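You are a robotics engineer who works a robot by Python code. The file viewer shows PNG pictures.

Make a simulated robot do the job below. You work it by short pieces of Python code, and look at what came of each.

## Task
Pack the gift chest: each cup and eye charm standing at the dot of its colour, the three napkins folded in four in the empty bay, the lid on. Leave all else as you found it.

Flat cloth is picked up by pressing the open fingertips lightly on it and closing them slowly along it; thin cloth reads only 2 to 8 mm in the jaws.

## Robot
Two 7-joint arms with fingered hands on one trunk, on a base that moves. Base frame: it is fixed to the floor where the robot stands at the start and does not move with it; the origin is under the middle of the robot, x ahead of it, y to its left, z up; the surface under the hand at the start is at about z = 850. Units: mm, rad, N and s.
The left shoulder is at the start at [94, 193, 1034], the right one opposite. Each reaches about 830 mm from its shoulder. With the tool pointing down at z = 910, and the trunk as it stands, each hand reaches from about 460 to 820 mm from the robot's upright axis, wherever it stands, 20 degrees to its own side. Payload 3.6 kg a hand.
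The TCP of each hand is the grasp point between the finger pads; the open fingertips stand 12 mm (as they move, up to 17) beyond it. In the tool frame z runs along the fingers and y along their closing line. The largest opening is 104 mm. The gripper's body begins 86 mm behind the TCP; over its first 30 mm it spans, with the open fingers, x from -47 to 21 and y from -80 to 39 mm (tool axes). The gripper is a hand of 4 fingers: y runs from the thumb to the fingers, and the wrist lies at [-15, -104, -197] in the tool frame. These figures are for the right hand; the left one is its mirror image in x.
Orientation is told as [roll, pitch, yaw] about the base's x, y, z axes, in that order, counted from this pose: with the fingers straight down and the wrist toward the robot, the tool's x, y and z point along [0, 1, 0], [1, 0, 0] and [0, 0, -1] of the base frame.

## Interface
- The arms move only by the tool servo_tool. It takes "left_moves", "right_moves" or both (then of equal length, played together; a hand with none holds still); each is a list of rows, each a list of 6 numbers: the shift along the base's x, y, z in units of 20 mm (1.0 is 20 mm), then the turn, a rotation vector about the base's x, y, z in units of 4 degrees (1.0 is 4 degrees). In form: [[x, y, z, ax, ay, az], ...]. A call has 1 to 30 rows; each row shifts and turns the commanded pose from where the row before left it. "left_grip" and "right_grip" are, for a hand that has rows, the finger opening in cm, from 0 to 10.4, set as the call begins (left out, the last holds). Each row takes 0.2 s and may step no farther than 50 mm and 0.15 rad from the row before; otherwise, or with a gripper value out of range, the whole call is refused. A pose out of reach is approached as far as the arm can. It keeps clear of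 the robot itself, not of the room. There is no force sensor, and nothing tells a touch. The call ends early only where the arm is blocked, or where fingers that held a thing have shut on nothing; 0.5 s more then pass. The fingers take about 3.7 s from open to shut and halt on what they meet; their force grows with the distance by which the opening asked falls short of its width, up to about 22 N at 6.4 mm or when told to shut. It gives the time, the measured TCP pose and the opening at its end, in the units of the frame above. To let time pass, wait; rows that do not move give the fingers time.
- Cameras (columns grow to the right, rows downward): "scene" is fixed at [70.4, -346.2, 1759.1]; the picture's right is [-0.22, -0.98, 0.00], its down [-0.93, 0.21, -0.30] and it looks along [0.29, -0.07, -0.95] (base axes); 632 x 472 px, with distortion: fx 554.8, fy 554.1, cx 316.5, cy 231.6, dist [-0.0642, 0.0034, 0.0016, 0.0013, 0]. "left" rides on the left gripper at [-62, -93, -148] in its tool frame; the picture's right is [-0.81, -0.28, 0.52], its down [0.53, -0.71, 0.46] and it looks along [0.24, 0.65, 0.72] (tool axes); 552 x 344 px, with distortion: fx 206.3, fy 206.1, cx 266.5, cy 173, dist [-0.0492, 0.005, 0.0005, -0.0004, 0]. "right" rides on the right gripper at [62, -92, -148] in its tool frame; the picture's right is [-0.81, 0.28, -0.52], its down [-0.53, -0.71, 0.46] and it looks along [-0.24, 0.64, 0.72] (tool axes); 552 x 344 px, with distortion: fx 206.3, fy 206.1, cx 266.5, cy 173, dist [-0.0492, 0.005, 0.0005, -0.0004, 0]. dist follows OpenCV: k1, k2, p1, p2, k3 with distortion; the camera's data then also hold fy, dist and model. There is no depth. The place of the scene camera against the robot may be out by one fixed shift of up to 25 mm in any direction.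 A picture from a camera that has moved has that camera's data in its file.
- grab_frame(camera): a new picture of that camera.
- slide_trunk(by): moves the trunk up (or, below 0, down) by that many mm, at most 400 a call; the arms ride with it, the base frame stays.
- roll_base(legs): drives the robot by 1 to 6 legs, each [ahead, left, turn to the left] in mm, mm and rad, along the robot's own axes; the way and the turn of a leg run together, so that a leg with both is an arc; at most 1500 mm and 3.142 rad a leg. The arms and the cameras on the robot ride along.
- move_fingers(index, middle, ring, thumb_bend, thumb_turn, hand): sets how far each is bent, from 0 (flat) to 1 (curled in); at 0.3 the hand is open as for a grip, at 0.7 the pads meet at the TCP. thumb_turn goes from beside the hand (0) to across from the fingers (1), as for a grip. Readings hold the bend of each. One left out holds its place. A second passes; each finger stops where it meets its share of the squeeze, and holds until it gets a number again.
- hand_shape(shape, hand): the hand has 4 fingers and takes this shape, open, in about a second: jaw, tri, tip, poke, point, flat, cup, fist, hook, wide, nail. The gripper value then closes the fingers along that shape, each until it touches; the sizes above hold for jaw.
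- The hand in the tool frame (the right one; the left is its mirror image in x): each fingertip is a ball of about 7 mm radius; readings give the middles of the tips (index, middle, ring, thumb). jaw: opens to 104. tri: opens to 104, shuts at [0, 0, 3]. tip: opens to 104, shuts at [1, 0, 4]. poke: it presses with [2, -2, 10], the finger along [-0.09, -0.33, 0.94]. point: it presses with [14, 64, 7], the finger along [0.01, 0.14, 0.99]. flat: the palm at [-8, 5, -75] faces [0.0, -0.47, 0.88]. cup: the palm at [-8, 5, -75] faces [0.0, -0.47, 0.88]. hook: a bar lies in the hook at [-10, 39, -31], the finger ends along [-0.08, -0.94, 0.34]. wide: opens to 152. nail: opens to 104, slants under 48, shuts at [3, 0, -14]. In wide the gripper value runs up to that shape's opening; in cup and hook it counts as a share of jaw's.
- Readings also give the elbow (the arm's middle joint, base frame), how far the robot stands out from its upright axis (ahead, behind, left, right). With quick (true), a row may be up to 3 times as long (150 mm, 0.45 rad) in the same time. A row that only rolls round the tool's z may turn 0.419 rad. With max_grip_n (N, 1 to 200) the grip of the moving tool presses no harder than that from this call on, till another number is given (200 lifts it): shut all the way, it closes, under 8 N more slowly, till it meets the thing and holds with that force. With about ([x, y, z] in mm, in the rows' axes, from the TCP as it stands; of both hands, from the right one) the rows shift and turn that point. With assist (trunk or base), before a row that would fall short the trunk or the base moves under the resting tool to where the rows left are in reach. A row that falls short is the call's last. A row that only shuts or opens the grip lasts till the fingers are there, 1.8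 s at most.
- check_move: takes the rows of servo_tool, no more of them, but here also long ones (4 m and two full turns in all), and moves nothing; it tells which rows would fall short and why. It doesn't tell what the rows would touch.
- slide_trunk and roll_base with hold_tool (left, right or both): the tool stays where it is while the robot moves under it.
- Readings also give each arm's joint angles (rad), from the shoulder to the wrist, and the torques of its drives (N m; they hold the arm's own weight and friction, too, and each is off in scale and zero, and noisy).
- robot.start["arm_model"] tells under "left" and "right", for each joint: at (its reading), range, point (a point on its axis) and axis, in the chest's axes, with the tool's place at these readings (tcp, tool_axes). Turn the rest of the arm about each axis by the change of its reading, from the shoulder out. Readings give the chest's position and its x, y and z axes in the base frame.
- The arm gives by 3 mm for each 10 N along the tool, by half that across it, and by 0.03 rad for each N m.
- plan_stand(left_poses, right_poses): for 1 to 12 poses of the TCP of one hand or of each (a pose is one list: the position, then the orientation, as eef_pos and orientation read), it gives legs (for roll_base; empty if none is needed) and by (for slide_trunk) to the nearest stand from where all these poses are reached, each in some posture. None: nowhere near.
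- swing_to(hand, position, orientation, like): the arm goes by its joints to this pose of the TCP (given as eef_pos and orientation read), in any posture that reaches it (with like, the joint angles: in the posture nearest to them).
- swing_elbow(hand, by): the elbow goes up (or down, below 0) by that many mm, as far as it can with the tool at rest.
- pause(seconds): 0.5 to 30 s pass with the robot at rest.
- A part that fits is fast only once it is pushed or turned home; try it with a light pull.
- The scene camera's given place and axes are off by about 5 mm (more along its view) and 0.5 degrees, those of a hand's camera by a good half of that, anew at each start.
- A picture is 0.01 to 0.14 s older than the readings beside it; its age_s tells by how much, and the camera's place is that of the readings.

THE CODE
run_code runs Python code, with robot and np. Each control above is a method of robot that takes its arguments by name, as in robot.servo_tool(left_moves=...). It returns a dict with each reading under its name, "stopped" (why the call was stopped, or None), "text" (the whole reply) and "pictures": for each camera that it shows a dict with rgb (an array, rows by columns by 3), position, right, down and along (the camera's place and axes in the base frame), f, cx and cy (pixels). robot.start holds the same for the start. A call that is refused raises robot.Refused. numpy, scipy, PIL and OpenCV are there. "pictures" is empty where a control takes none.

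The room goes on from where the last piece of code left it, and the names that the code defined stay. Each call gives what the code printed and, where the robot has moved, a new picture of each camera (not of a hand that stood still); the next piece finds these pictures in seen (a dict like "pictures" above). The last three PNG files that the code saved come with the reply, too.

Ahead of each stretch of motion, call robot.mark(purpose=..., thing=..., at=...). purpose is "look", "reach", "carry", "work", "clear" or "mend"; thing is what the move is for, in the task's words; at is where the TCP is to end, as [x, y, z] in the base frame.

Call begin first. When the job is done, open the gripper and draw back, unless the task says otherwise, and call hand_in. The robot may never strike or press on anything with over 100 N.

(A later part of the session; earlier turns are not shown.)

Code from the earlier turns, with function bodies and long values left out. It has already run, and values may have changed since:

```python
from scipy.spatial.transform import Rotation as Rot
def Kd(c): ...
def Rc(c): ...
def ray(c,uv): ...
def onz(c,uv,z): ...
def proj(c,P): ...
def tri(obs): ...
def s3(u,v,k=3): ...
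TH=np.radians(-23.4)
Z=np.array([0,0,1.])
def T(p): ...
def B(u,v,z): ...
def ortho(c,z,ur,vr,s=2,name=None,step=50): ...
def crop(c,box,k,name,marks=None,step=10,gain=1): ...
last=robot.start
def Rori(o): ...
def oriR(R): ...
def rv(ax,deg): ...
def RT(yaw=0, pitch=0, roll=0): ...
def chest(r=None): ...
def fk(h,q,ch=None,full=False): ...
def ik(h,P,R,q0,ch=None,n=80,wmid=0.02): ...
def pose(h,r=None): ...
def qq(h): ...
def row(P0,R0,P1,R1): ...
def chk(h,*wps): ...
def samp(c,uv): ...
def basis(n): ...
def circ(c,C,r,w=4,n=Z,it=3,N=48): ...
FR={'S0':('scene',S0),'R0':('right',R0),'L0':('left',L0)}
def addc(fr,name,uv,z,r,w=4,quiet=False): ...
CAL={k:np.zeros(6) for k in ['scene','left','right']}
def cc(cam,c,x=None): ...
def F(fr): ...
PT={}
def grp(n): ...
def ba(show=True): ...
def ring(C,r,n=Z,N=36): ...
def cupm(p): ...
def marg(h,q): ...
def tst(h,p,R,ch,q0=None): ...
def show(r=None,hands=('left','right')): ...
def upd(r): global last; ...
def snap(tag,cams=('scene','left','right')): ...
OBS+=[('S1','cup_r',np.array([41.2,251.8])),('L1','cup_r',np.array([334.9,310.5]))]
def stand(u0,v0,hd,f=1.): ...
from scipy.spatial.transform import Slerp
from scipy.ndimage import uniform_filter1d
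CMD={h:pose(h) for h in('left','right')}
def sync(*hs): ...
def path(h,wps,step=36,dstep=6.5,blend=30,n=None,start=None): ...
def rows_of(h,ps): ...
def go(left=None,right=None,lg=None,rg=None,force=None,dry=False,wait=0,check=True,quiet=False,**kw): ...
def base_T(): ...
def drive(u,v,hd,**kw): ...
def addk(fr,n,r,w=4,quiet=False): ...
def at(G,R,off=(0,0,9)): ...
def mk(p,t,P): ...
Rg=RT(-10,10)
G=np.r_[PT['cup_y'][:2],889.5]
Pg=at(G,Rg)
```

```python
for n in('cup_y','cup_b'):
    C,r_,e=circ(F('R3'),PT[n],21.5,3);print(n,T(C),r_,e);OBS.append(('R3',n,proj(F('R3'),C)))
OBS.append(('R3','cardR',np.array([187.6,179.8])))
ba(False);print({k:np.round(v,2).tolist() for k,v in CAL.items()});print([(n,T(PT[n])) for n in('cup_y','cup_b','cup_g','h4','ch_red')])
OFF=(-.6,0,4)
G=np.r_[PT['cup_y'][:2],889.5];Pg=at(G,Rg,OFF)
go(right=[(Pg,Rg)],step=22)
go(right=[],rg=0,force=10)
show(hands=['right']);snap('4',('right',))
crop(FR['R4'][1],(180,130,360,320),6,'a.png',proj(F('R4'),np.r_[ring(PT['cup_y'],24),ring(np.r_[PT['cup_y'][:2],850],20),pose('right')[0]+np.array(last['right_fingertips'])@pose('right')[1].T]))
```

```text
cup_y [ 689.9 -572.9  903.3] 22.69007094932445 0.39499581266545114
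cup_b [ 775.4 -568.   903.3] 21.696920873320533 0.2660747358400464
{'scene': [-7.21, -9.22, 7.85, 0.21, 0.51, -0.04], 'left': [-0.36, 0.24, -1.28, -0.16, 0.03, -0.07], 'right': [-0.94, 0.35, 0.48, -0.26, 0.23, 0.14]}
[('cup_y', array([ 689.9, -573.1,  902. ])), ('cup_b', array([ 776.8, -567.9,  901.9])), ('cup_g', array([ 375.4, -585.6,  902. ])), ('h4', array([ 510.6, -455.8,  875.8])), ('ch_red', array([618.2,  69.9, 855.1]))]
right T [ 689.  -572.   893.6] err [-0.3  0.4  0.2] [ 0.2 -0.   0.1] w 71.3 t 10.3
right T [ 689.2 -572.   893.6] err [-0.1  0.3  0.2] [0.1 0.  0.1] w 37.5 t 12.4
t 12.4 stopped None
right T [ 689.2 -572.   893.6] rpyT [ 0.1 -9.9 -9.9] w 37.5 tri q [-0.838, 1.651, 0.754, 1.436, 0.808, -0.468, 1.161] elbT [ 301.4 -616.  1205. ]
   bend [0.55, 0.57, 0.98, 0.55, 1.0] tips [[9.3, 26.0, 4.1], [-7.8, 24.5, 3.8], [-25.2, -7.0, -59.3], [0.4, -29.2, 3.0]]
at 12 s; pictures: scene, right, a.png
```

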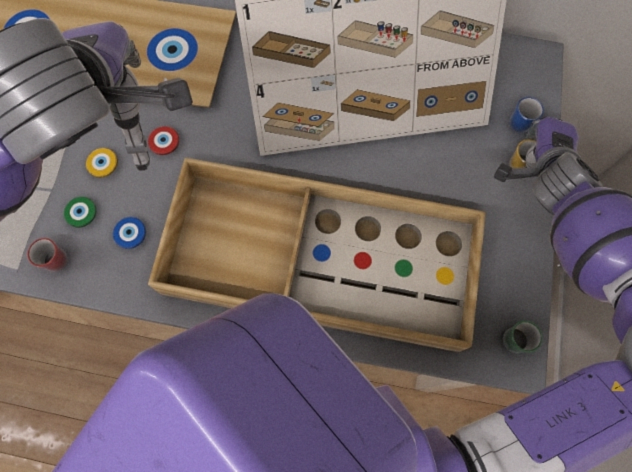

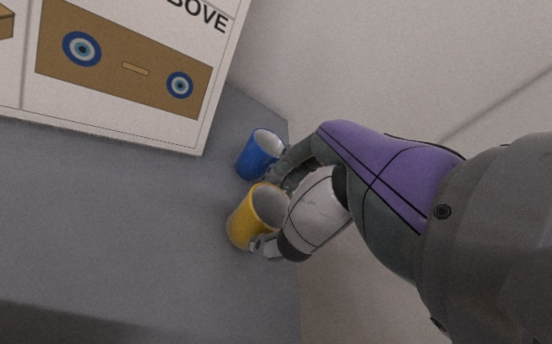

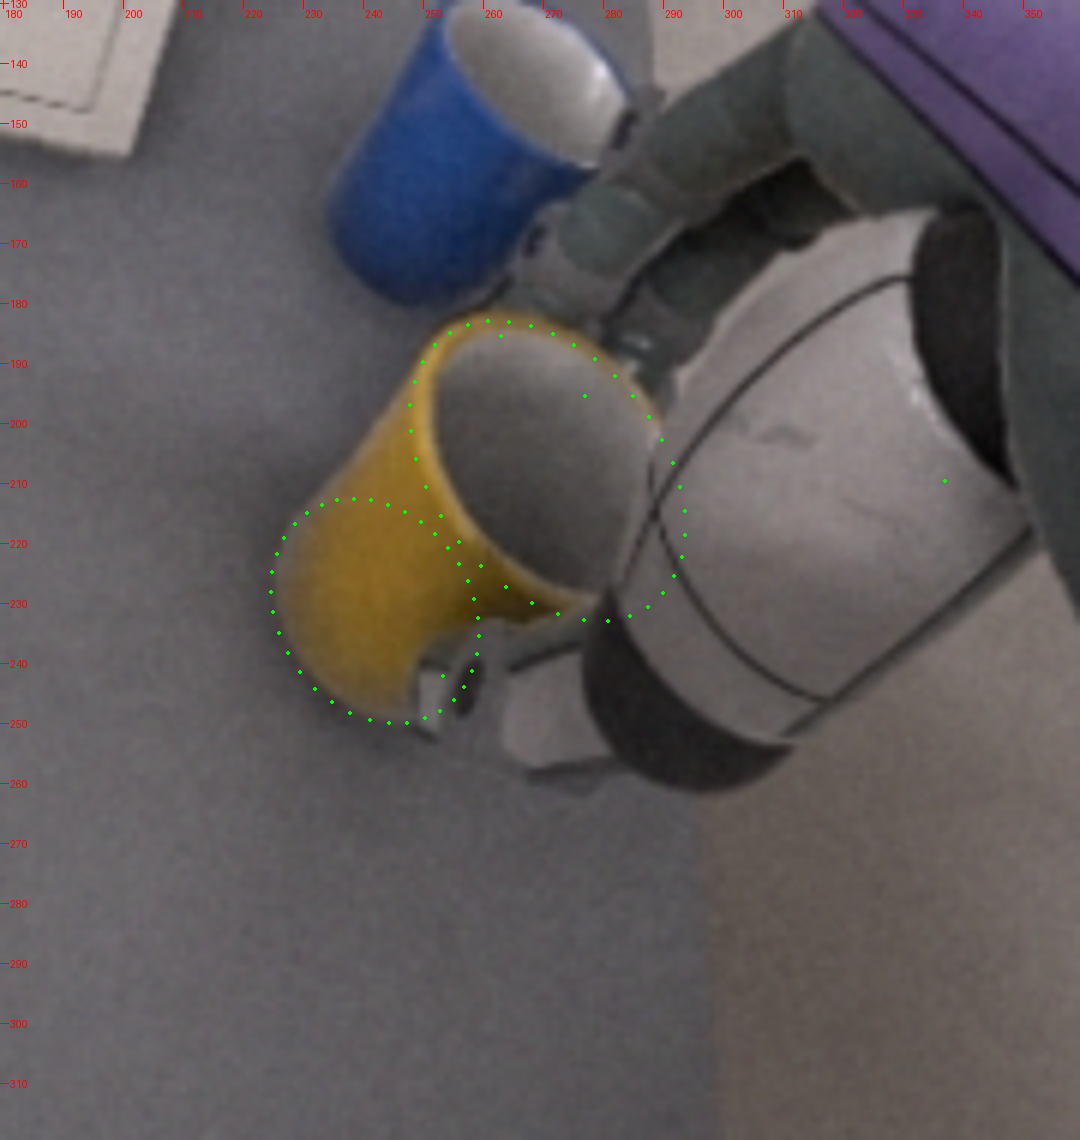

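```python
def held(h,Pw):
    P,R=pose(h);return R.T@(np.array(Pw)-P)
cb=held('right',np.r_[PT['cup_y'][:2],850])+[0,-.7,0]
Rp=RT(30,10);H=np.r_[PT['h4'][:2],858];Pp=at(H,Rp,cb)
mk('carry','yellow cup',Pp)
P=CMD['right'][0]
go(right=[(P+Z*95,Rg),(Pp+Z*92,Rp),(Pp+Z*28,Rp,25)],blend=20)
snap('5',('right','scene'));P,R=pose('right');b=P+R@cb
print(T(b));show(hands=['right'])
crop(FR['R5'][1],(180,130,360,320),6,'a.png',proj(F('R5'),np.r_[ring(b+Z*52,24),ring(b,20),ring(PT['h4'],21.8),ring(PT['h3'],21.8)]))
```

```text
right T [ 510.1 -454.9  929. ] err [ 0.3  0.2 -0.7] [-0.1 -0.2  0.1] w 38.0 t 15.4
[ 511.  -455.6  885.3]
t 15.4 stopped None
right T [ 510.1 -454.9  929. ] rpyT [ -0.1 -10.2  30.1] w 38.0 tri q [-0.684, 1.028, 0.939, 2.14, 1.255, -0.684, -0.009] elbT [ 135.4 -655.1 1132. ]
   bend [0.55, 0.57, 1.0, 0.55, 1.0] tips [[7.8, 25.3, 3.7], [-8.7, 24.5, 3.5], [-25.6, -3.9, -65.6], [0.4, -29.2, 3.0]]
at 15 s; pictures: scene, right, a.png
```

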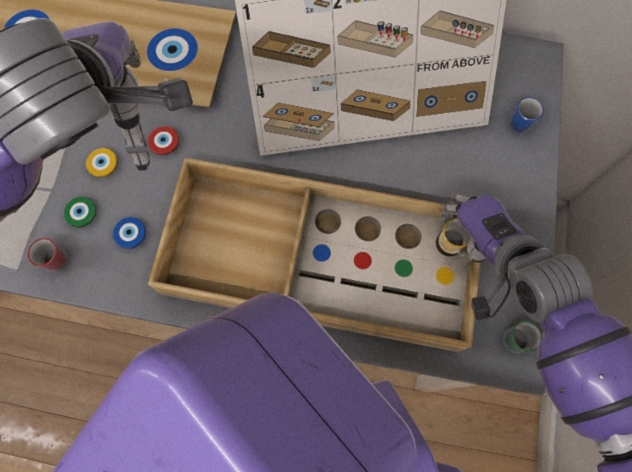

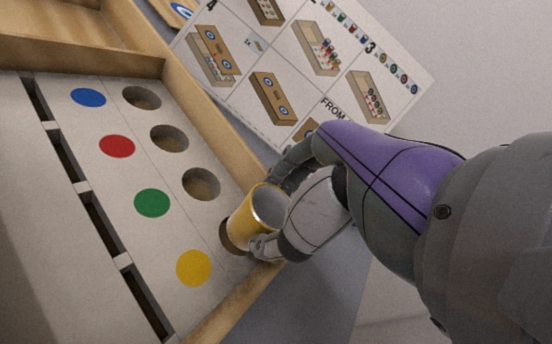

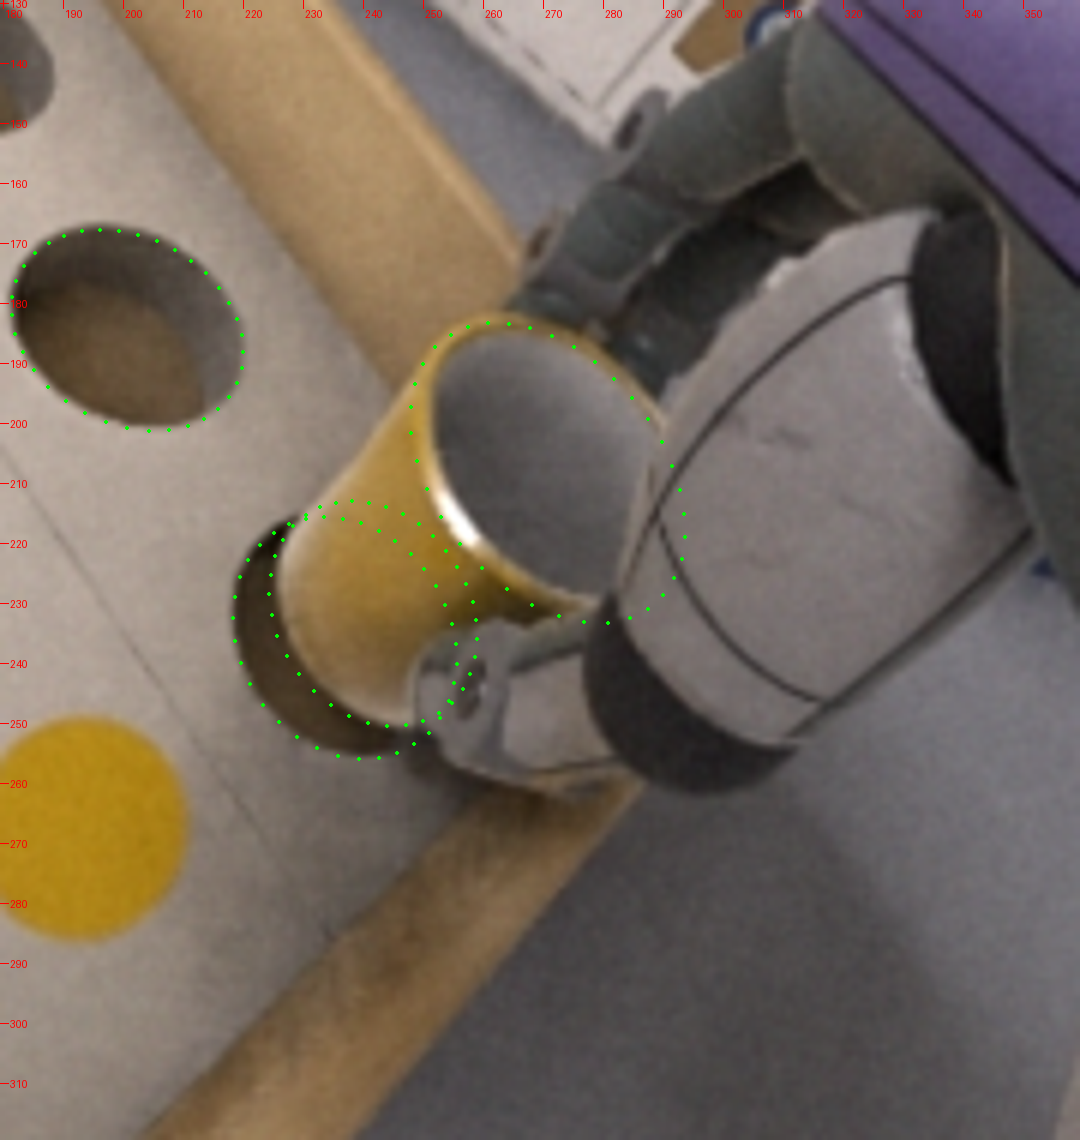

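```python
for n in('d1','d2','d3','d4'): addk('R5',n,14.7)
for n in('h1','h2','h3'): addk('R5',n,21.8)
ba(False);print({k:np.round(v,2).tolist() for k,v in CAL.items()});print([(n,T(PT[n])) for n in('h1','h2','h3','h4','ch_red','cup_b','cup_g','rimFL')])
crop(FR['R5'][1],(115,80,235,210),9,'a.png',proj(F('R5'),np.concatenate([ring(PT[n]-Z*d,21.8,N=24) for n in('h1','h2','h3') for d in(0,18)])),gain=1.3)
crop(FR['S5'][1],(410,170,530,290),9,'b.png',proj(F('S5'),np.r_[ring(b+Z*52,24),ring(PT['h4'],21.8)]),gain=1.3)
```

```text
R5 d1 [0.6 0.7 0. ] 14.76 0.08
R5 d2 [0.7 0.9 0. ] 14.79 0.05
R5 d3 [0.8 0.7 0. ] 14.92 0.04
R5 d4 [0.8 0.6 0. ] 14.94 0.05
R5 h1 [0.2 0.1 0. ] 21.76 0.15
R5 h2 [0.3 0.2 0. ] 21.83 0.14
R5 h3 [0.5 0.7 0. ] 21.95 0.11
{'scene': [-7.63, -8.32, 7.66, 0.29, 0.49, -0.03], 'left': [-0.91, 0.33, -1.85, -0.11, -0.02, -0.07], 'right': [-1.38, 0.13, -0.31, -0.18, 0.3, 0.17]}
[('h1', array([ 511.8, -251. ,  876.5])), ('h2', array([ 511.3, -319. ,  876.5])), ('h3', array([ 510.8, -387. ,  876.6])), ('h4', array([ 510.5, -454.9,  876.6])), ('ch_red', array([618.1,  70.5, 856.4])), ('cup_b', array([ 776.5, -567.1,  902.9])), ('cup_g', array([ 375.3, -584.5,  902.9])), ('rimFL', array([563.8,   0.9, 917.4]))]
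at 15 s; pictures: a.png, b.png
```

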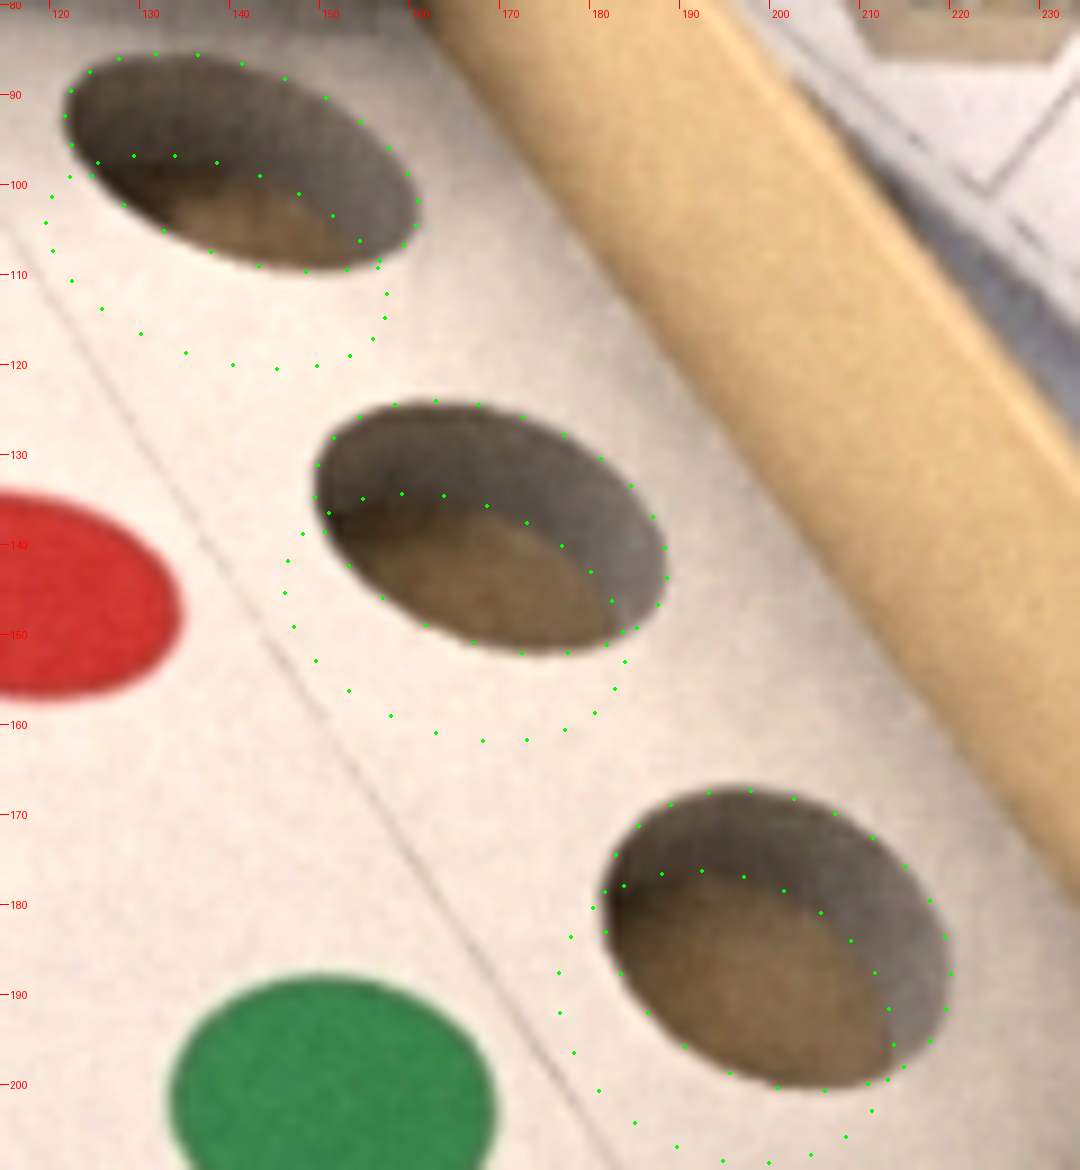

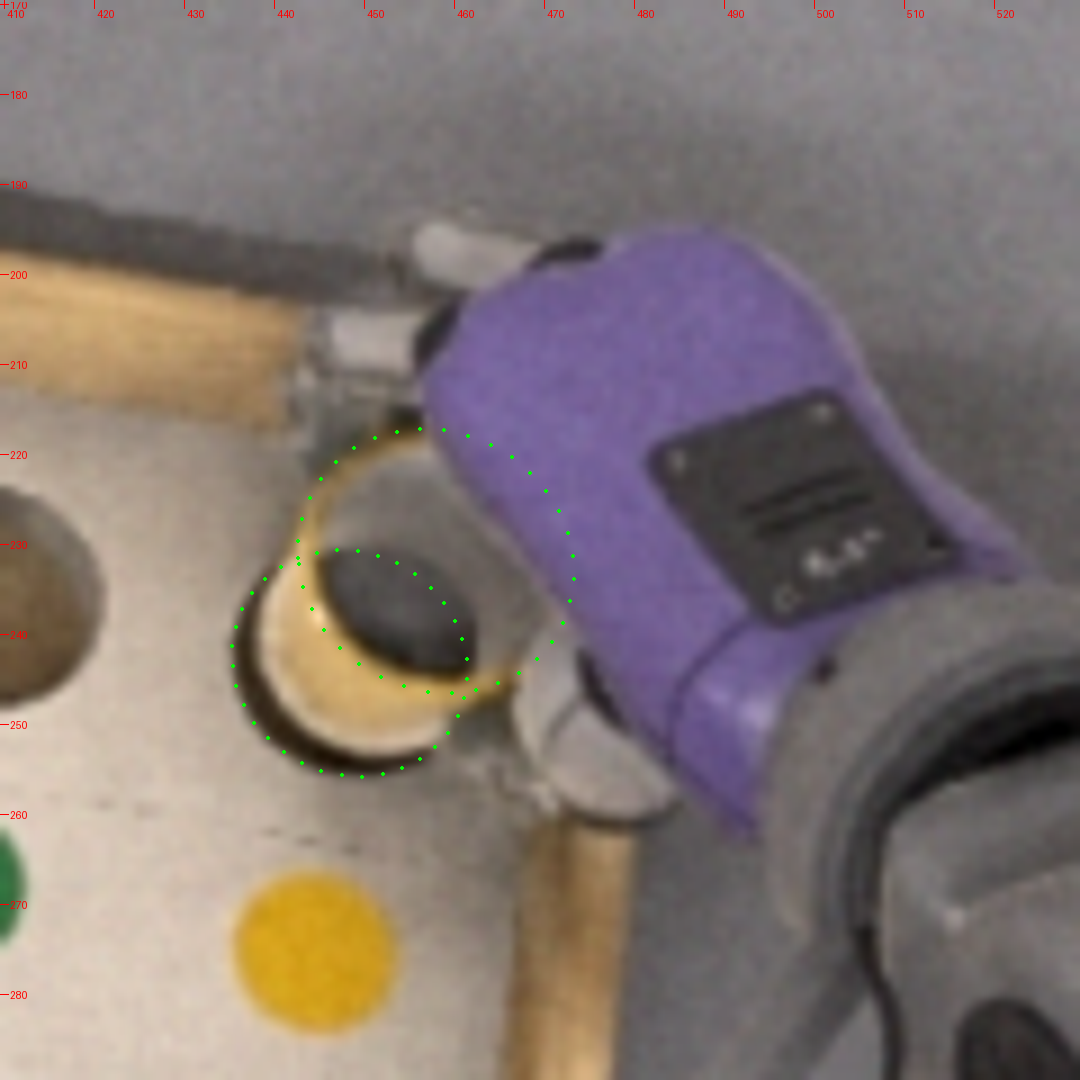

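```python
def tool_on(fr,h,uv,ax,val,r=None):
    P,R=pose(h,r);c=F(fr);o=R.T@(c['position']-P);d=R.T@ray(c,np.array(uv,float));return o+d*(val-o[ax])/d[ax]
for nm,uv,x in [('thumb ip',(260,247),0),('thumb band',(288,245),0),('band edge a',(279,228),0),('band edge b',(309,256),0),('band tip',(280,255),0),('meta mid',(303,222),0),('meta top',(335,190),0),('idx dip',(272,176),8),('idx dip back',(269,168),8),('idx pip',(287,160),8),('idx pip back',(286,147),8),('mcp',(318,145),8),('mcp back',(316,130),8)]:
    print(nm,tool_on('R5','right',uv,0,x))
```

```text
thumb ip [  0.  -35.9 -10.5]
thumb band [  0.  -42.3 -47.5]
band edge a [  0.  -26.1 -31.4]
band edge b [  0.  -52.6 -68.3]
band tip [  0.  -47.4 -41.3]
meta mid [  0.  -30.  -58.2]
meta top [  0.  -17.7 -82.2]
idx dip [ 8.  33.8 -6. ]
idx dip back [ 8.  56.  10.5]
idx pip [  8.   40.2 -28.2]
idx pip back [  8.   69.1 -16.3]
mcp [  8.   24.3 -70.9]
mcp back [  8.   49.2 -64.8]
at 15 s; pictures: none, as the robot has not moved
```

```python
H=np.r_[PT['h4'][:2],857.5];Pp=at(H,Rp,cb)
go(right=[(Pp,Rp)],step=10)
snap('6',('right',));P,R=pose('right');b=P+R@cb
crop(FR['R6'][1],(180,130,360,320),6,'a.png',proj(F('R6'),np.r_[ring(b+Z*52,24),ring(PT['h4'],21.8),ring(PT['h3'],21.8)]))
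show(hands=['right'])
```

```text
right T [ 509.4 -453.4  905.1] err [-0.4  0.8  3.9] [-0.3 -1.   0.2] w 38.0 t 16.7
t 16.7 stopped None
right T [ 509.4 -453.4  905.1] rpyT [ -0.4 -11.   30.3] w 38.0 tri q [-0.665, 1.028, 0.84, 2.11, 1.204, -0.602, -0.01] elbT [ 135.8 -653.8 1127. ]
   bend [0.56, 0.58, 1.0, 0.55, 1.0] tips [[7.8, 25.3, 3.7], [-9.0, 23.3, 4.6], [-25.6, -3.9, -65.6], [0.4, -29.2, 3.0]]
at 17 s; pictures: scene, right, a.png
```

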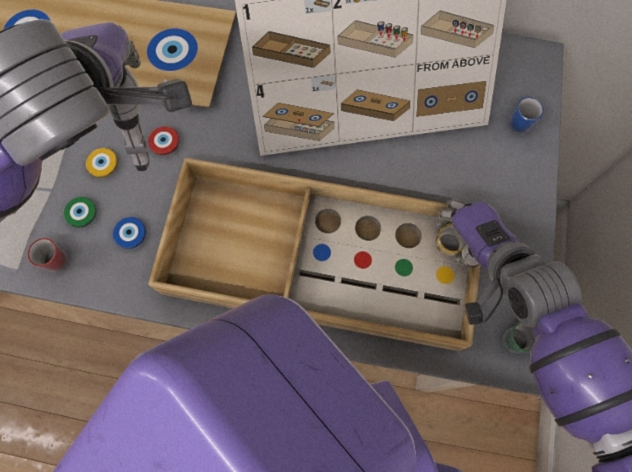

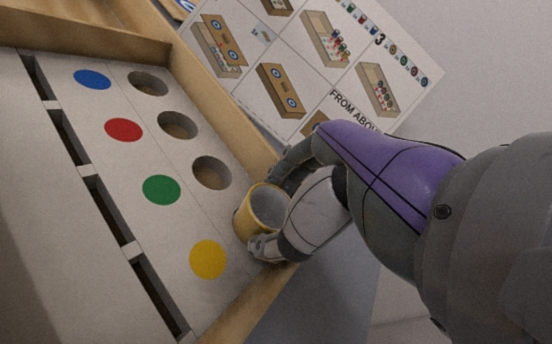

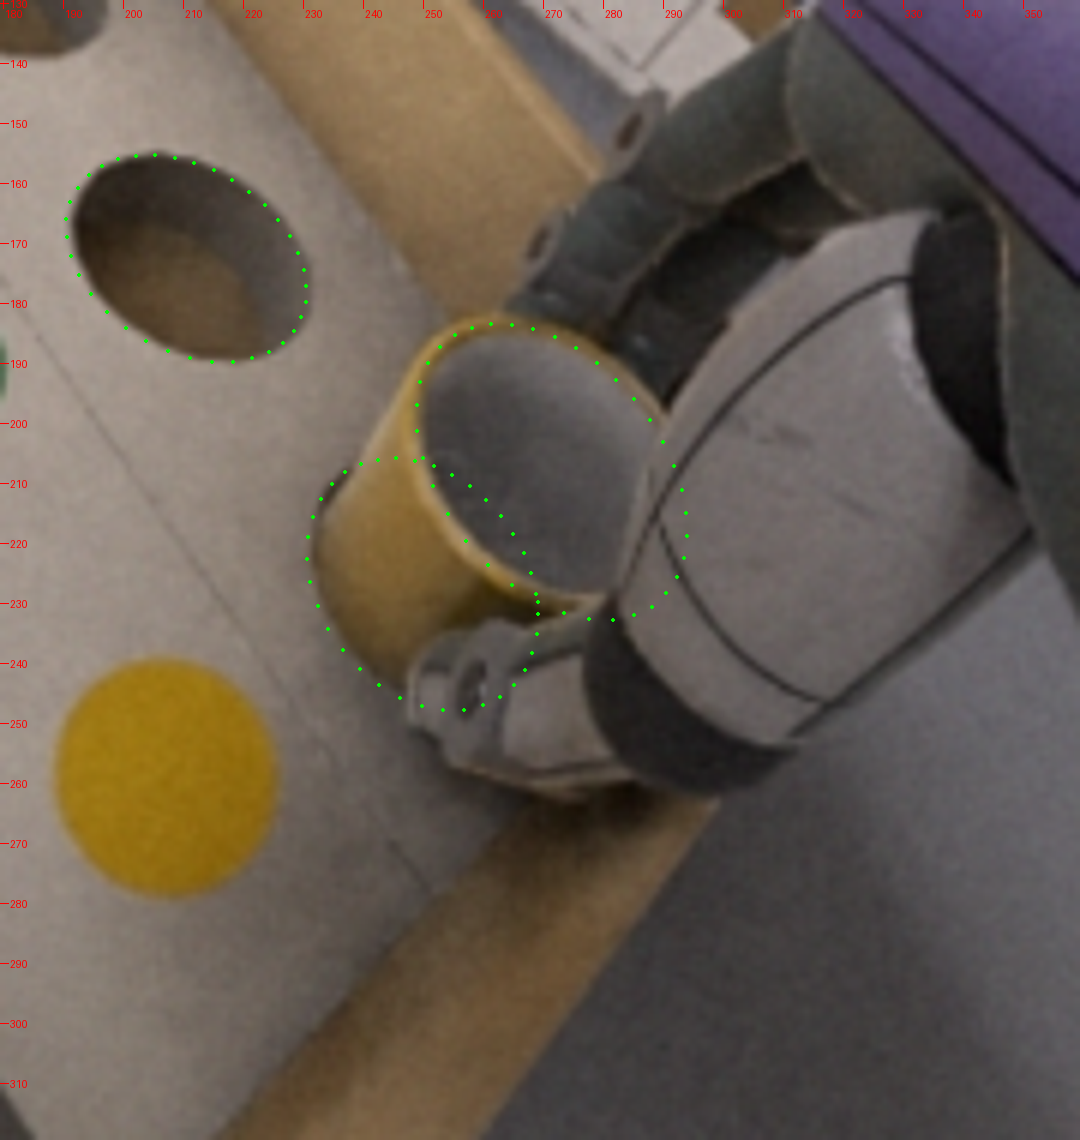

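```python
mk('clear','yellow cup',Pp+Z*70)
go(right=[(Pp+Z*6,Rp)],rg=48,wait=2)
show(hands=['right'])
Rg=RT(-15,12);G=np.r_[PT['cup_b'][:2],890.5];Pg=at(G,Rg,(.3,-1.4,4))
go(right=[(Pp+Z*45,Rp)],step=20)
mk('reach','blue cup',Pg)
go(right=[(Pp+B(60,-25,75),RT(15,10)),(Pg+B(-25,0,65),Rg),(Pg+Z*40,Rg)],rg=68)
snap('7',('right','scene'))
crop(FR['R7'][1],(180,130,360,320),6,'a.png',proj(F('R7'),np.r_[ring(PT['cup_b'],24),ring(np.r_[PT['cup_b'][:2],850],19)]))
crop(FR['S7'][1],(300,170,530,330),6,'b.png',proj(F('S7'),np.r_[ring(np.r_[PT['h4'][:2],909.5],24),ring(PT['h3'],21.8),ring(PT['h1'],21.8)]),gain=1.3)
```

```text
right T [ 509.3 -453.8  907.1] err [-0.5  0.5 -0.1] [-0.1 -0.2  0.1] w 46.9 t 17.7
t 17.7 stopped None
right T [ 509.3 -453.8  907.1] rpyT [ -0.1 -10.2  30.1] w 46.9 tri q [-0.667, 1.031, 0.853, 2.114, 1.211, -0.625, -0.003] elbT [ 137.2 -654.3 1128. ]
   bend [0.52, 0.56, 1.0, 0.5, 1.0] tips [[8.9, 30.3, 3.9], [-7.8, 25.6, 2.5], [-25.6, -3.9, -65.6], [0.1, -35.1, 2.6]]
right T [ 509.3 -453.6  946.2] err [-0.4  0.6 -0. ] [-0.1 -0.2  0.1] w 48.5 t 18.9
right T [ 776.9 -566.6  935.1] err [0.  0.8 0.4] [ 0.1  0.1 -0.2] w 69.2 t 21.6
at 22 s; pictures: scene, right, a.png, b.png
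```

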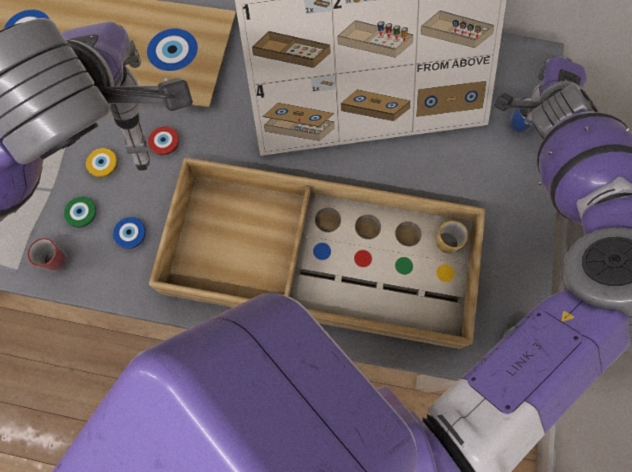

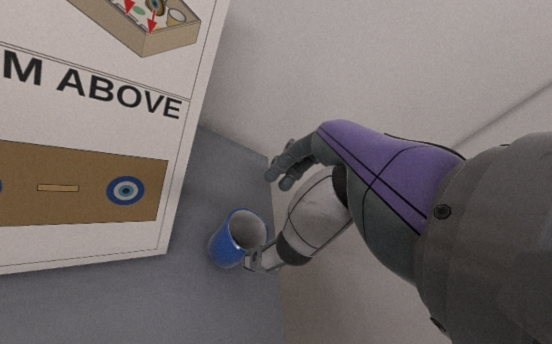

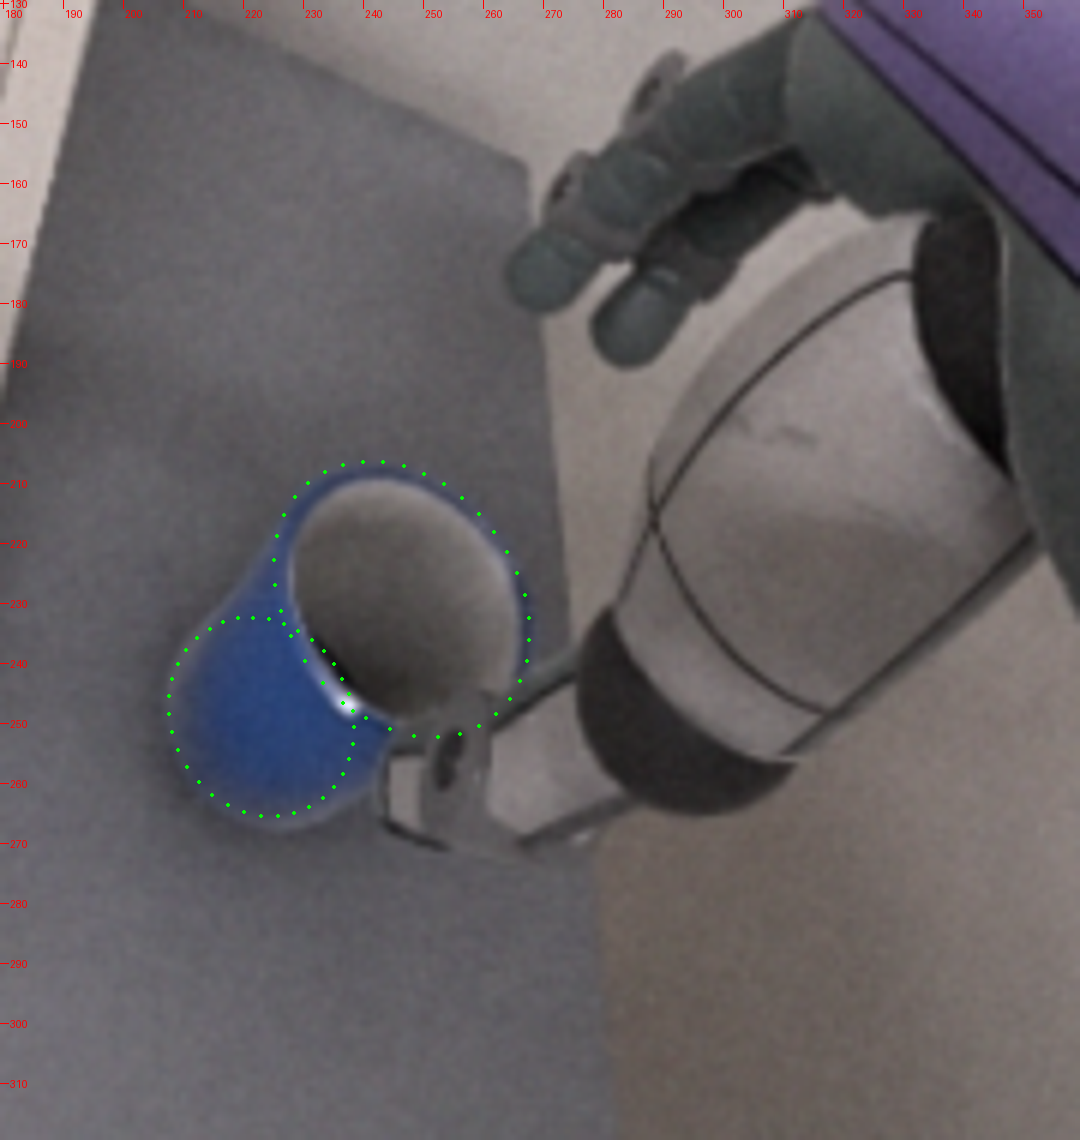

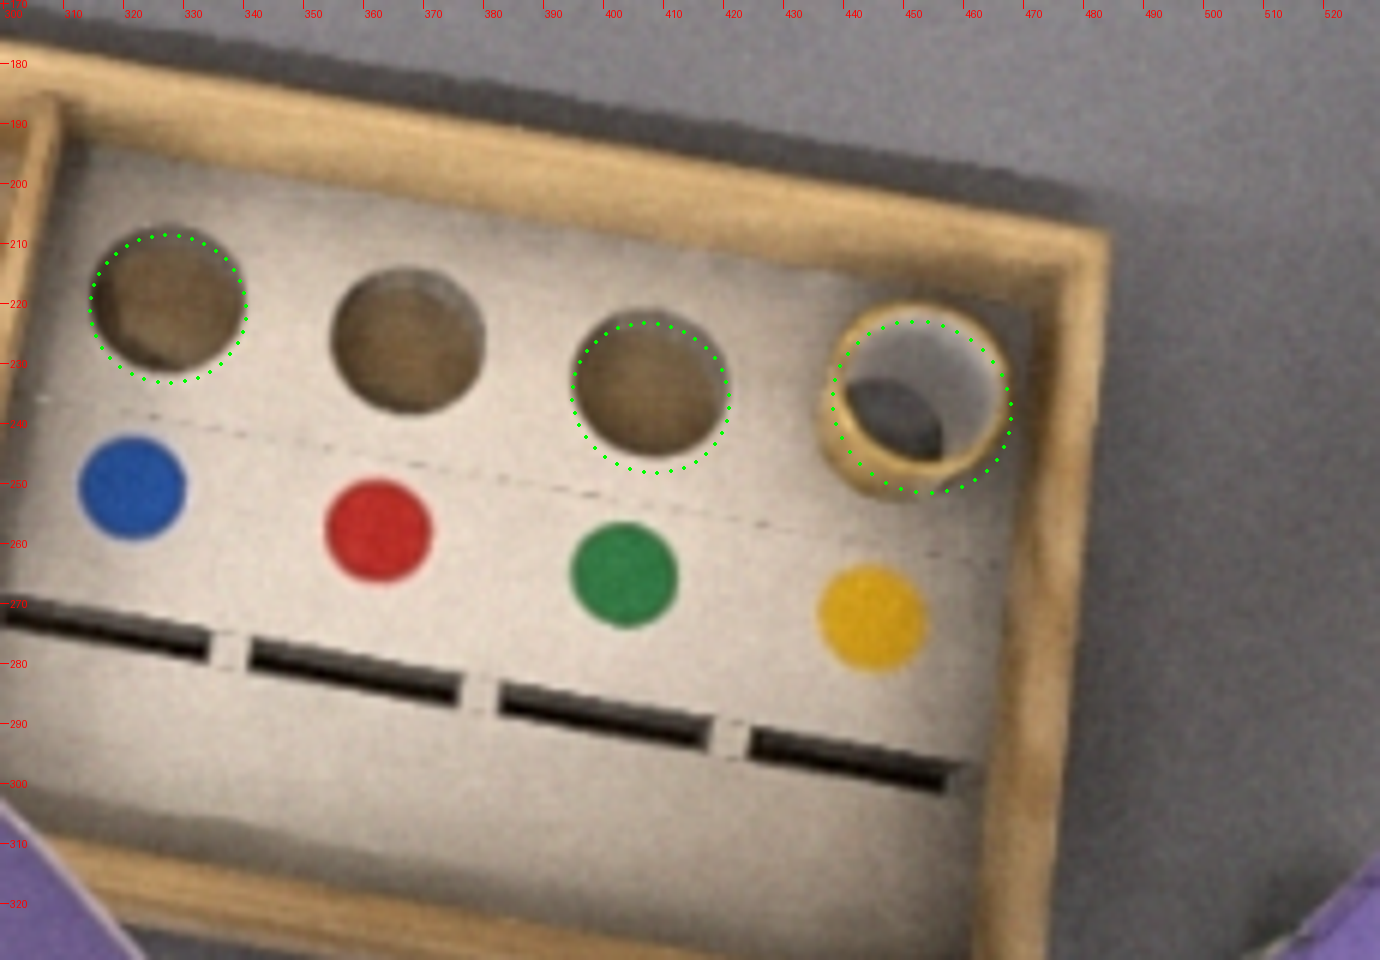

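```python
INS0={n:PT[n].copy() for n in PT if grp(n)=='ins'}
for i in range(1,5): INS0['s%d'%i]=INS0['d%d'%i]+(INS0['d%d'%i]-INS0['h%d'%i])*(40.2/55.9)
INS0['c']=B(454.6,-249.3,876.5)
INS={k:v.copy() for k,v in INS0.items()};DTH=0
def refit(frs,names=None,verbose=True):
    global DTH
    A=[];Bq=[]
    for fr in frs:
        c=F(fr)
        for n in names or [k for k in INS0 if k[0] in'dh']:
            r0=14.75 if n[0]=='d' else 21.8
            try: C,r2,e=circ(c,INS[n],r0,6,it=4)
            except Exception: continue
            if e<.25 and abs(r2-r0)<.5:
                A.append(INS0[n]);Bq.append(C)
                if verbose: print(fr,n,T(C),round(r2,2),round(e,2))
    A=np.array(A);Bq=np.array(Bq);a=A-A.mean(0);b=Bq-Bq.mean(0)
    th=np.degrees(np.arctan2((a[:,0]*b[:,1]-a[:,1]*b[:,0]).sum(),(a[:,:2]*b[:,:2]).sum()));Rz=rv(Z,th) if th else np.eye(3)
    for k in INS0: INS[k]=Rz@(INS0[k]-A.mean(0))+Bq.mean(0)
    DTH=th-.37;print('chest yaw',round(DTH,2),{k:T(INS[k])[:2].round(1).tolist() for k in('h1','h2','h3','s1','s4','c')})
refit(['S7'],['d1','d2','d3','d4','h1','h2','h3'])
G=np.r_[PT['cup_b'][:2],890.5];Pg=at(G,Rg,(.3,-1.4,4))
go(right=[(Pg,Rg)],step=22)
go(right=[],rg=0,force=10)
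cb=held('right',np.r_[PT['cup_b'][:2],850])
Rp=RT(60,12);Pp=at(np.r_[INS['h1'][:2],865],Rp,cb)
mk('carry','blue cup',Pp)
go(right=[(Pg+B(-10,0,90),Rg),(Pg+B(-190,40,100),RT(15,12)),(Pp+Z*82,Rp),(Pp+Z*20,Rp,25)],blend=20)
snap('8',('right','scene'));P,R=pose('right');b=P+R@cb
print(T(b));show(hands=['right'])
crop(FR['R8'][1],(180,130,360,320),6,'a.png',proj(F('R8'),np.r_[ring(b+Z*52.5,24),ring(b,19),ring(INS['h1'],21.8),ring(INS['d1'],14.8)]))
```

```text
S7 d1 [ 458.6 -250.6  876.6] 14.71 0.07
S7 d2 [ 458.9 -318.7  876.7] 14.64 0.08
S7 d3 [ 459.2 -386.8  876.6] 14.74 0.12
S7 d4 [ 459.3 -454.8  876.6] 14.56 0.09
S7 h1 [ 514.6 -250.5  876.5] 21.88 0.13
S7 h2 [ 514.8 -318.4  876.5] 21.77 0.12
S7 h3 [ 515.  -386.4  876.6] 21.82 0.13
chest yaw 0.21 {'h1': [514.6, -250.5], 'h2': [514.8, -318.4], 'h3': [515.0, -386.5], 's1': [418.5, -250.8], 's4': [419.2, -455.1], 'c': [457.4, -249.3]}
right T [ 776.8 -567.   893.9] err [-0.1  0.5 -0.8] [-0.2  0.2 -0.3] w 69.2 t 22.7
right T [ 776.7 -567.1  894.2] err [-0.2  0.4 -0.5] [-0.1  0.1 -0.2] w 37.7 t 24.6
right T [ 514.7 -249.5  928.7] err [-0.   0.8 -0.5] [ 0.1 -0.   0. ] w 37.5 t 29.1
[ 514.5 -249.6  884.5]
t 29.1 stopped None
right T [ 514.7 -249.5  928.7] rpyT [  0.1 -12.1  60. ] w 37.5 tri q [-0.538, 1.759, 0.494, 2.126, 1.157, -0.264, 0.297] elbT [ 321.1 -600.9 1232. ]
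   bend [0.56, 0.58, 1.0, 0.55, 1.0] tips [[8.4, 24.4, 3.7], [-8.7, 23.3, 3.5], [-26.0, -5.3, -64.6], [-0.1, -30.9, 2.7]]
at 29 s; pictures: scene, right, a.png
```

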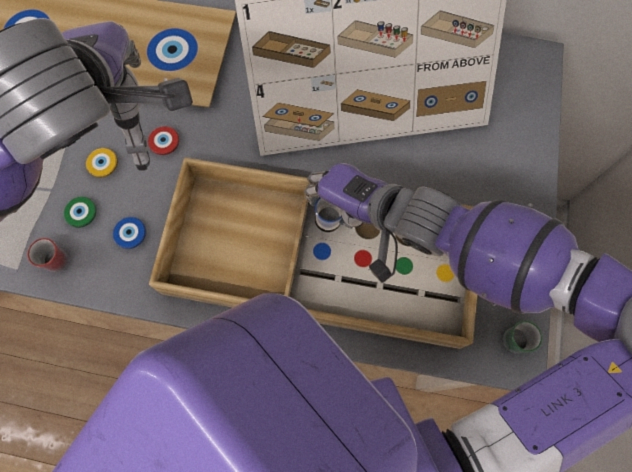

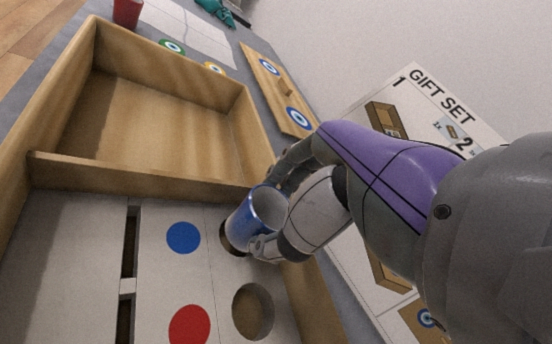

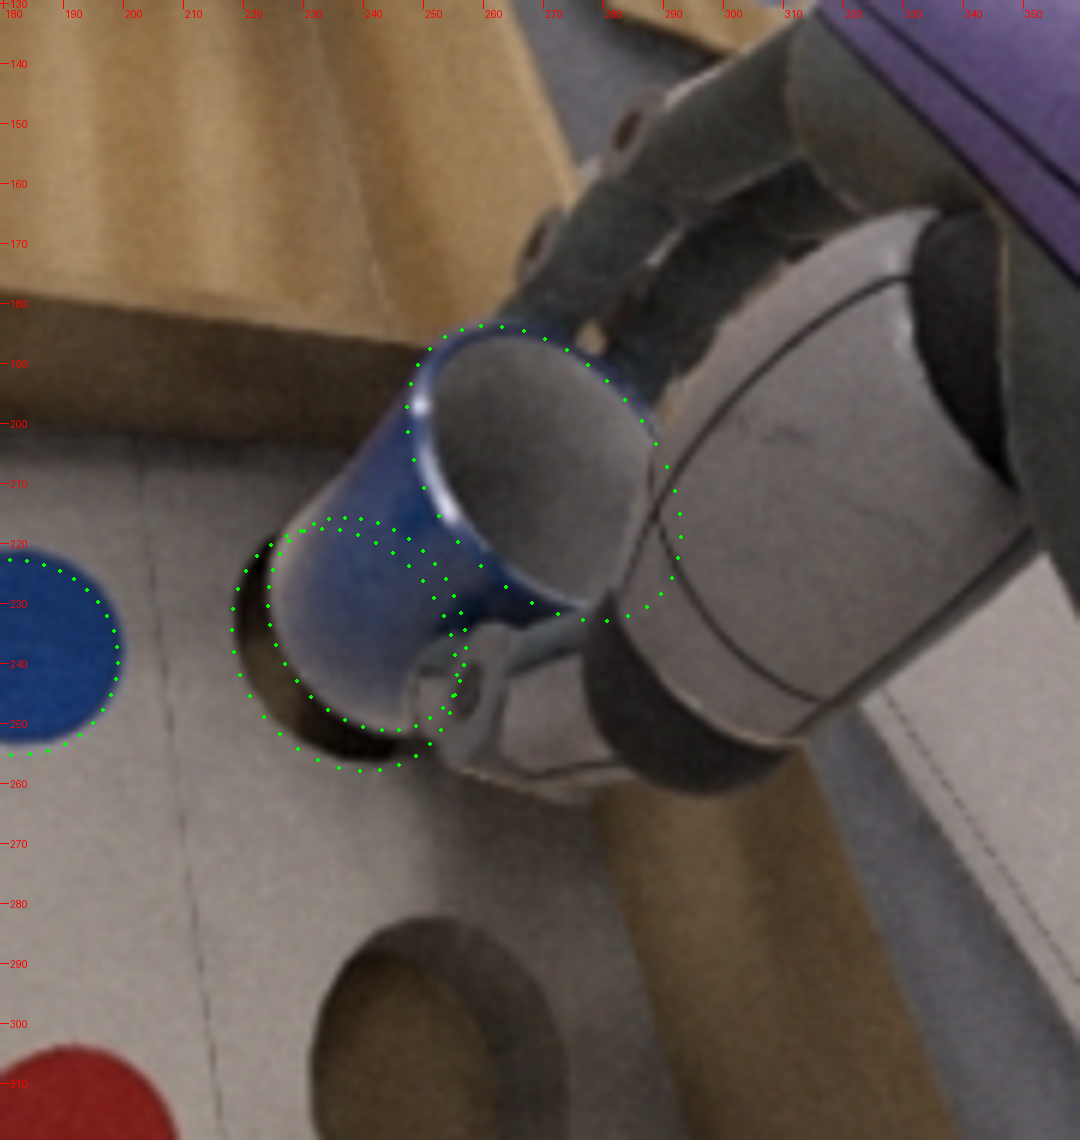

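```python
def local_off(fr,names):
    ds=[]
    for n in names:
        r0=14.75 if n[0]=='d' else 21.8
        C,r2,e=circ(F(fr),INS[n],r0,5,it=4);print(n,T(C-INS[n]),round(r2,2),round(e,2))
        if e<.25 and abs(r2-r0)<.6: ds.append(C-INS[n])
    return np.mean(ds,0)
d=local_off('R8',['d1','d2','h2']);print(T(d))
err=pose('right')[0]-CMD['right'][0];err[2]=0
Pp=at(np.r_[INS['h1'][:2],863]+d,Rp,cb)-err
go(right=[(Pp,Rp)],step=9)
show(hands=['right'])
mk('clear','blue cup',Pp+Z*50)
go(right=[],rg=47,wait=2)
show(hands=['right'])
go(right=[(Pp+Z*45,Rp)],step=20)
Rg=RT(10,12);G=np.r_[PT['cup_g'][:2],890.5];Pg=at(G,Rg,(.3,-2,4))
mk('reach','green cup',Pg)
go(right=[(Pp+B(-30,-70,65),RT(48,12)),(Pg+B(10,35,80),Rg),(Pg+Z*40,Rg)],rg=68)
snap('9',('right','scene'))
crop(FR['R9'][1],(180,130,360,320),6,'a.png',proj(F('R9'),np.r_[ring(PT['cup_g'],24),ring(np.r_[PT['cup_g'][:2],850],19)]))
refit(['S9'],['d1','d2','d3','d4','h2','h3'])
crop(FR['S9'][1],(300,170,530,330),6,'b.png',proj(F('S9'),np.r_[ring(np.r_[INS['h4'][:2],909.5],24),ring(np.r_[INS['h1'][:2],909.5],24),ring(INS['h3'],21.8)]),gain=1.3)
```

```text
d1 [0.8 1.5 0. ] 14.91 0.05
d2 [0.9 1.4 0. ] 14.91 0.03
h2 [0.9 1.2 0. ] 22.08 0.09
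[0.9 1.4 0. ]
right T [ 515.7 -248.7  907.5] err [0.  1.1 0.3] [ 0.1 -0.   0.2] w 37.5 t 30.2
t 30.2 stopped None
right T [ 515.7 -248.7  907.5] rpyT [  0.1 -12.1  60.1] w 37.5 tri q [-0.679, 1.787, 0.565, 2.093, 0.995, -0.211, 0.435] elbT [ 330.4 -594.7 1226. ]
   bend [0.56, 0.58, 1.0, 0.55, 1.0] tips [[8.4, 24.4, 3.7], [-8.7, 23.3, 3.5], [-26.0, -5.3, -64.6], [-0.1, -30.9, 2.7]]
right T [ 515.6 -249.   907.1] err [-0.   0.7 -0.1] [ 0.1 -0.1  0. ] w 47.1 t 31.6
t 31.6 stopped None
right T [ 515.6 -249.   907.1] rpyT [  0.  -12.1  60. ] w 47.1 tri q [-0.684, 1.785, 0.569, 2.093, 0.99, -0.211, 0.44] elbT [ 330.4 -594.7 1226. ]
   bend [0.53, 0.52, 1.0, 0.51, 1.0] tips [[8.2, 30.3, 4.1], [-8.3, 29.4, 4.0], [-25.4, -5.5, -63.2], [0.2, -34.0, 2.6]]
right T [ 515.2 -249.   952.2] err [-0.5  0.7 -0. ] [ 0.1 -0.1  0. ] w 46.5 t 32.8
right T [ 376.3 -583.9  934.8] err [-0.1  0.7 -0. ] [ 0.2 -0.2  0.3] w 68.8 t 35.6
S9 d1 [ 458.7 -250.6  876.6] 14.73 0.11
S9 d2 [ 459.  -318.7  876.7] 14.63 0.09
S9 d3 [ 459.2 -386.7  876.6] 14.73 0.13
S9 d4 [ 459.3 -454.8  876.6] 14.61 0.11
S9 h2 [ 514.8 -318.4  876.5] 21.71 0.13
S9 h3 [ 515.1 -386.5  876.6] 21.84 0.16
chest yaw 0.21 {'h1': [514.6, -250.5], 'h2': [514.8, -318.4], 'h3': [515.0, -386.5], 's1': [418.5, -250.8], 's4': [419.2, -455.1], 'c': [457.4, -249.3]}
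at 36 s; pictures: scene, right, a.png, b.png
```

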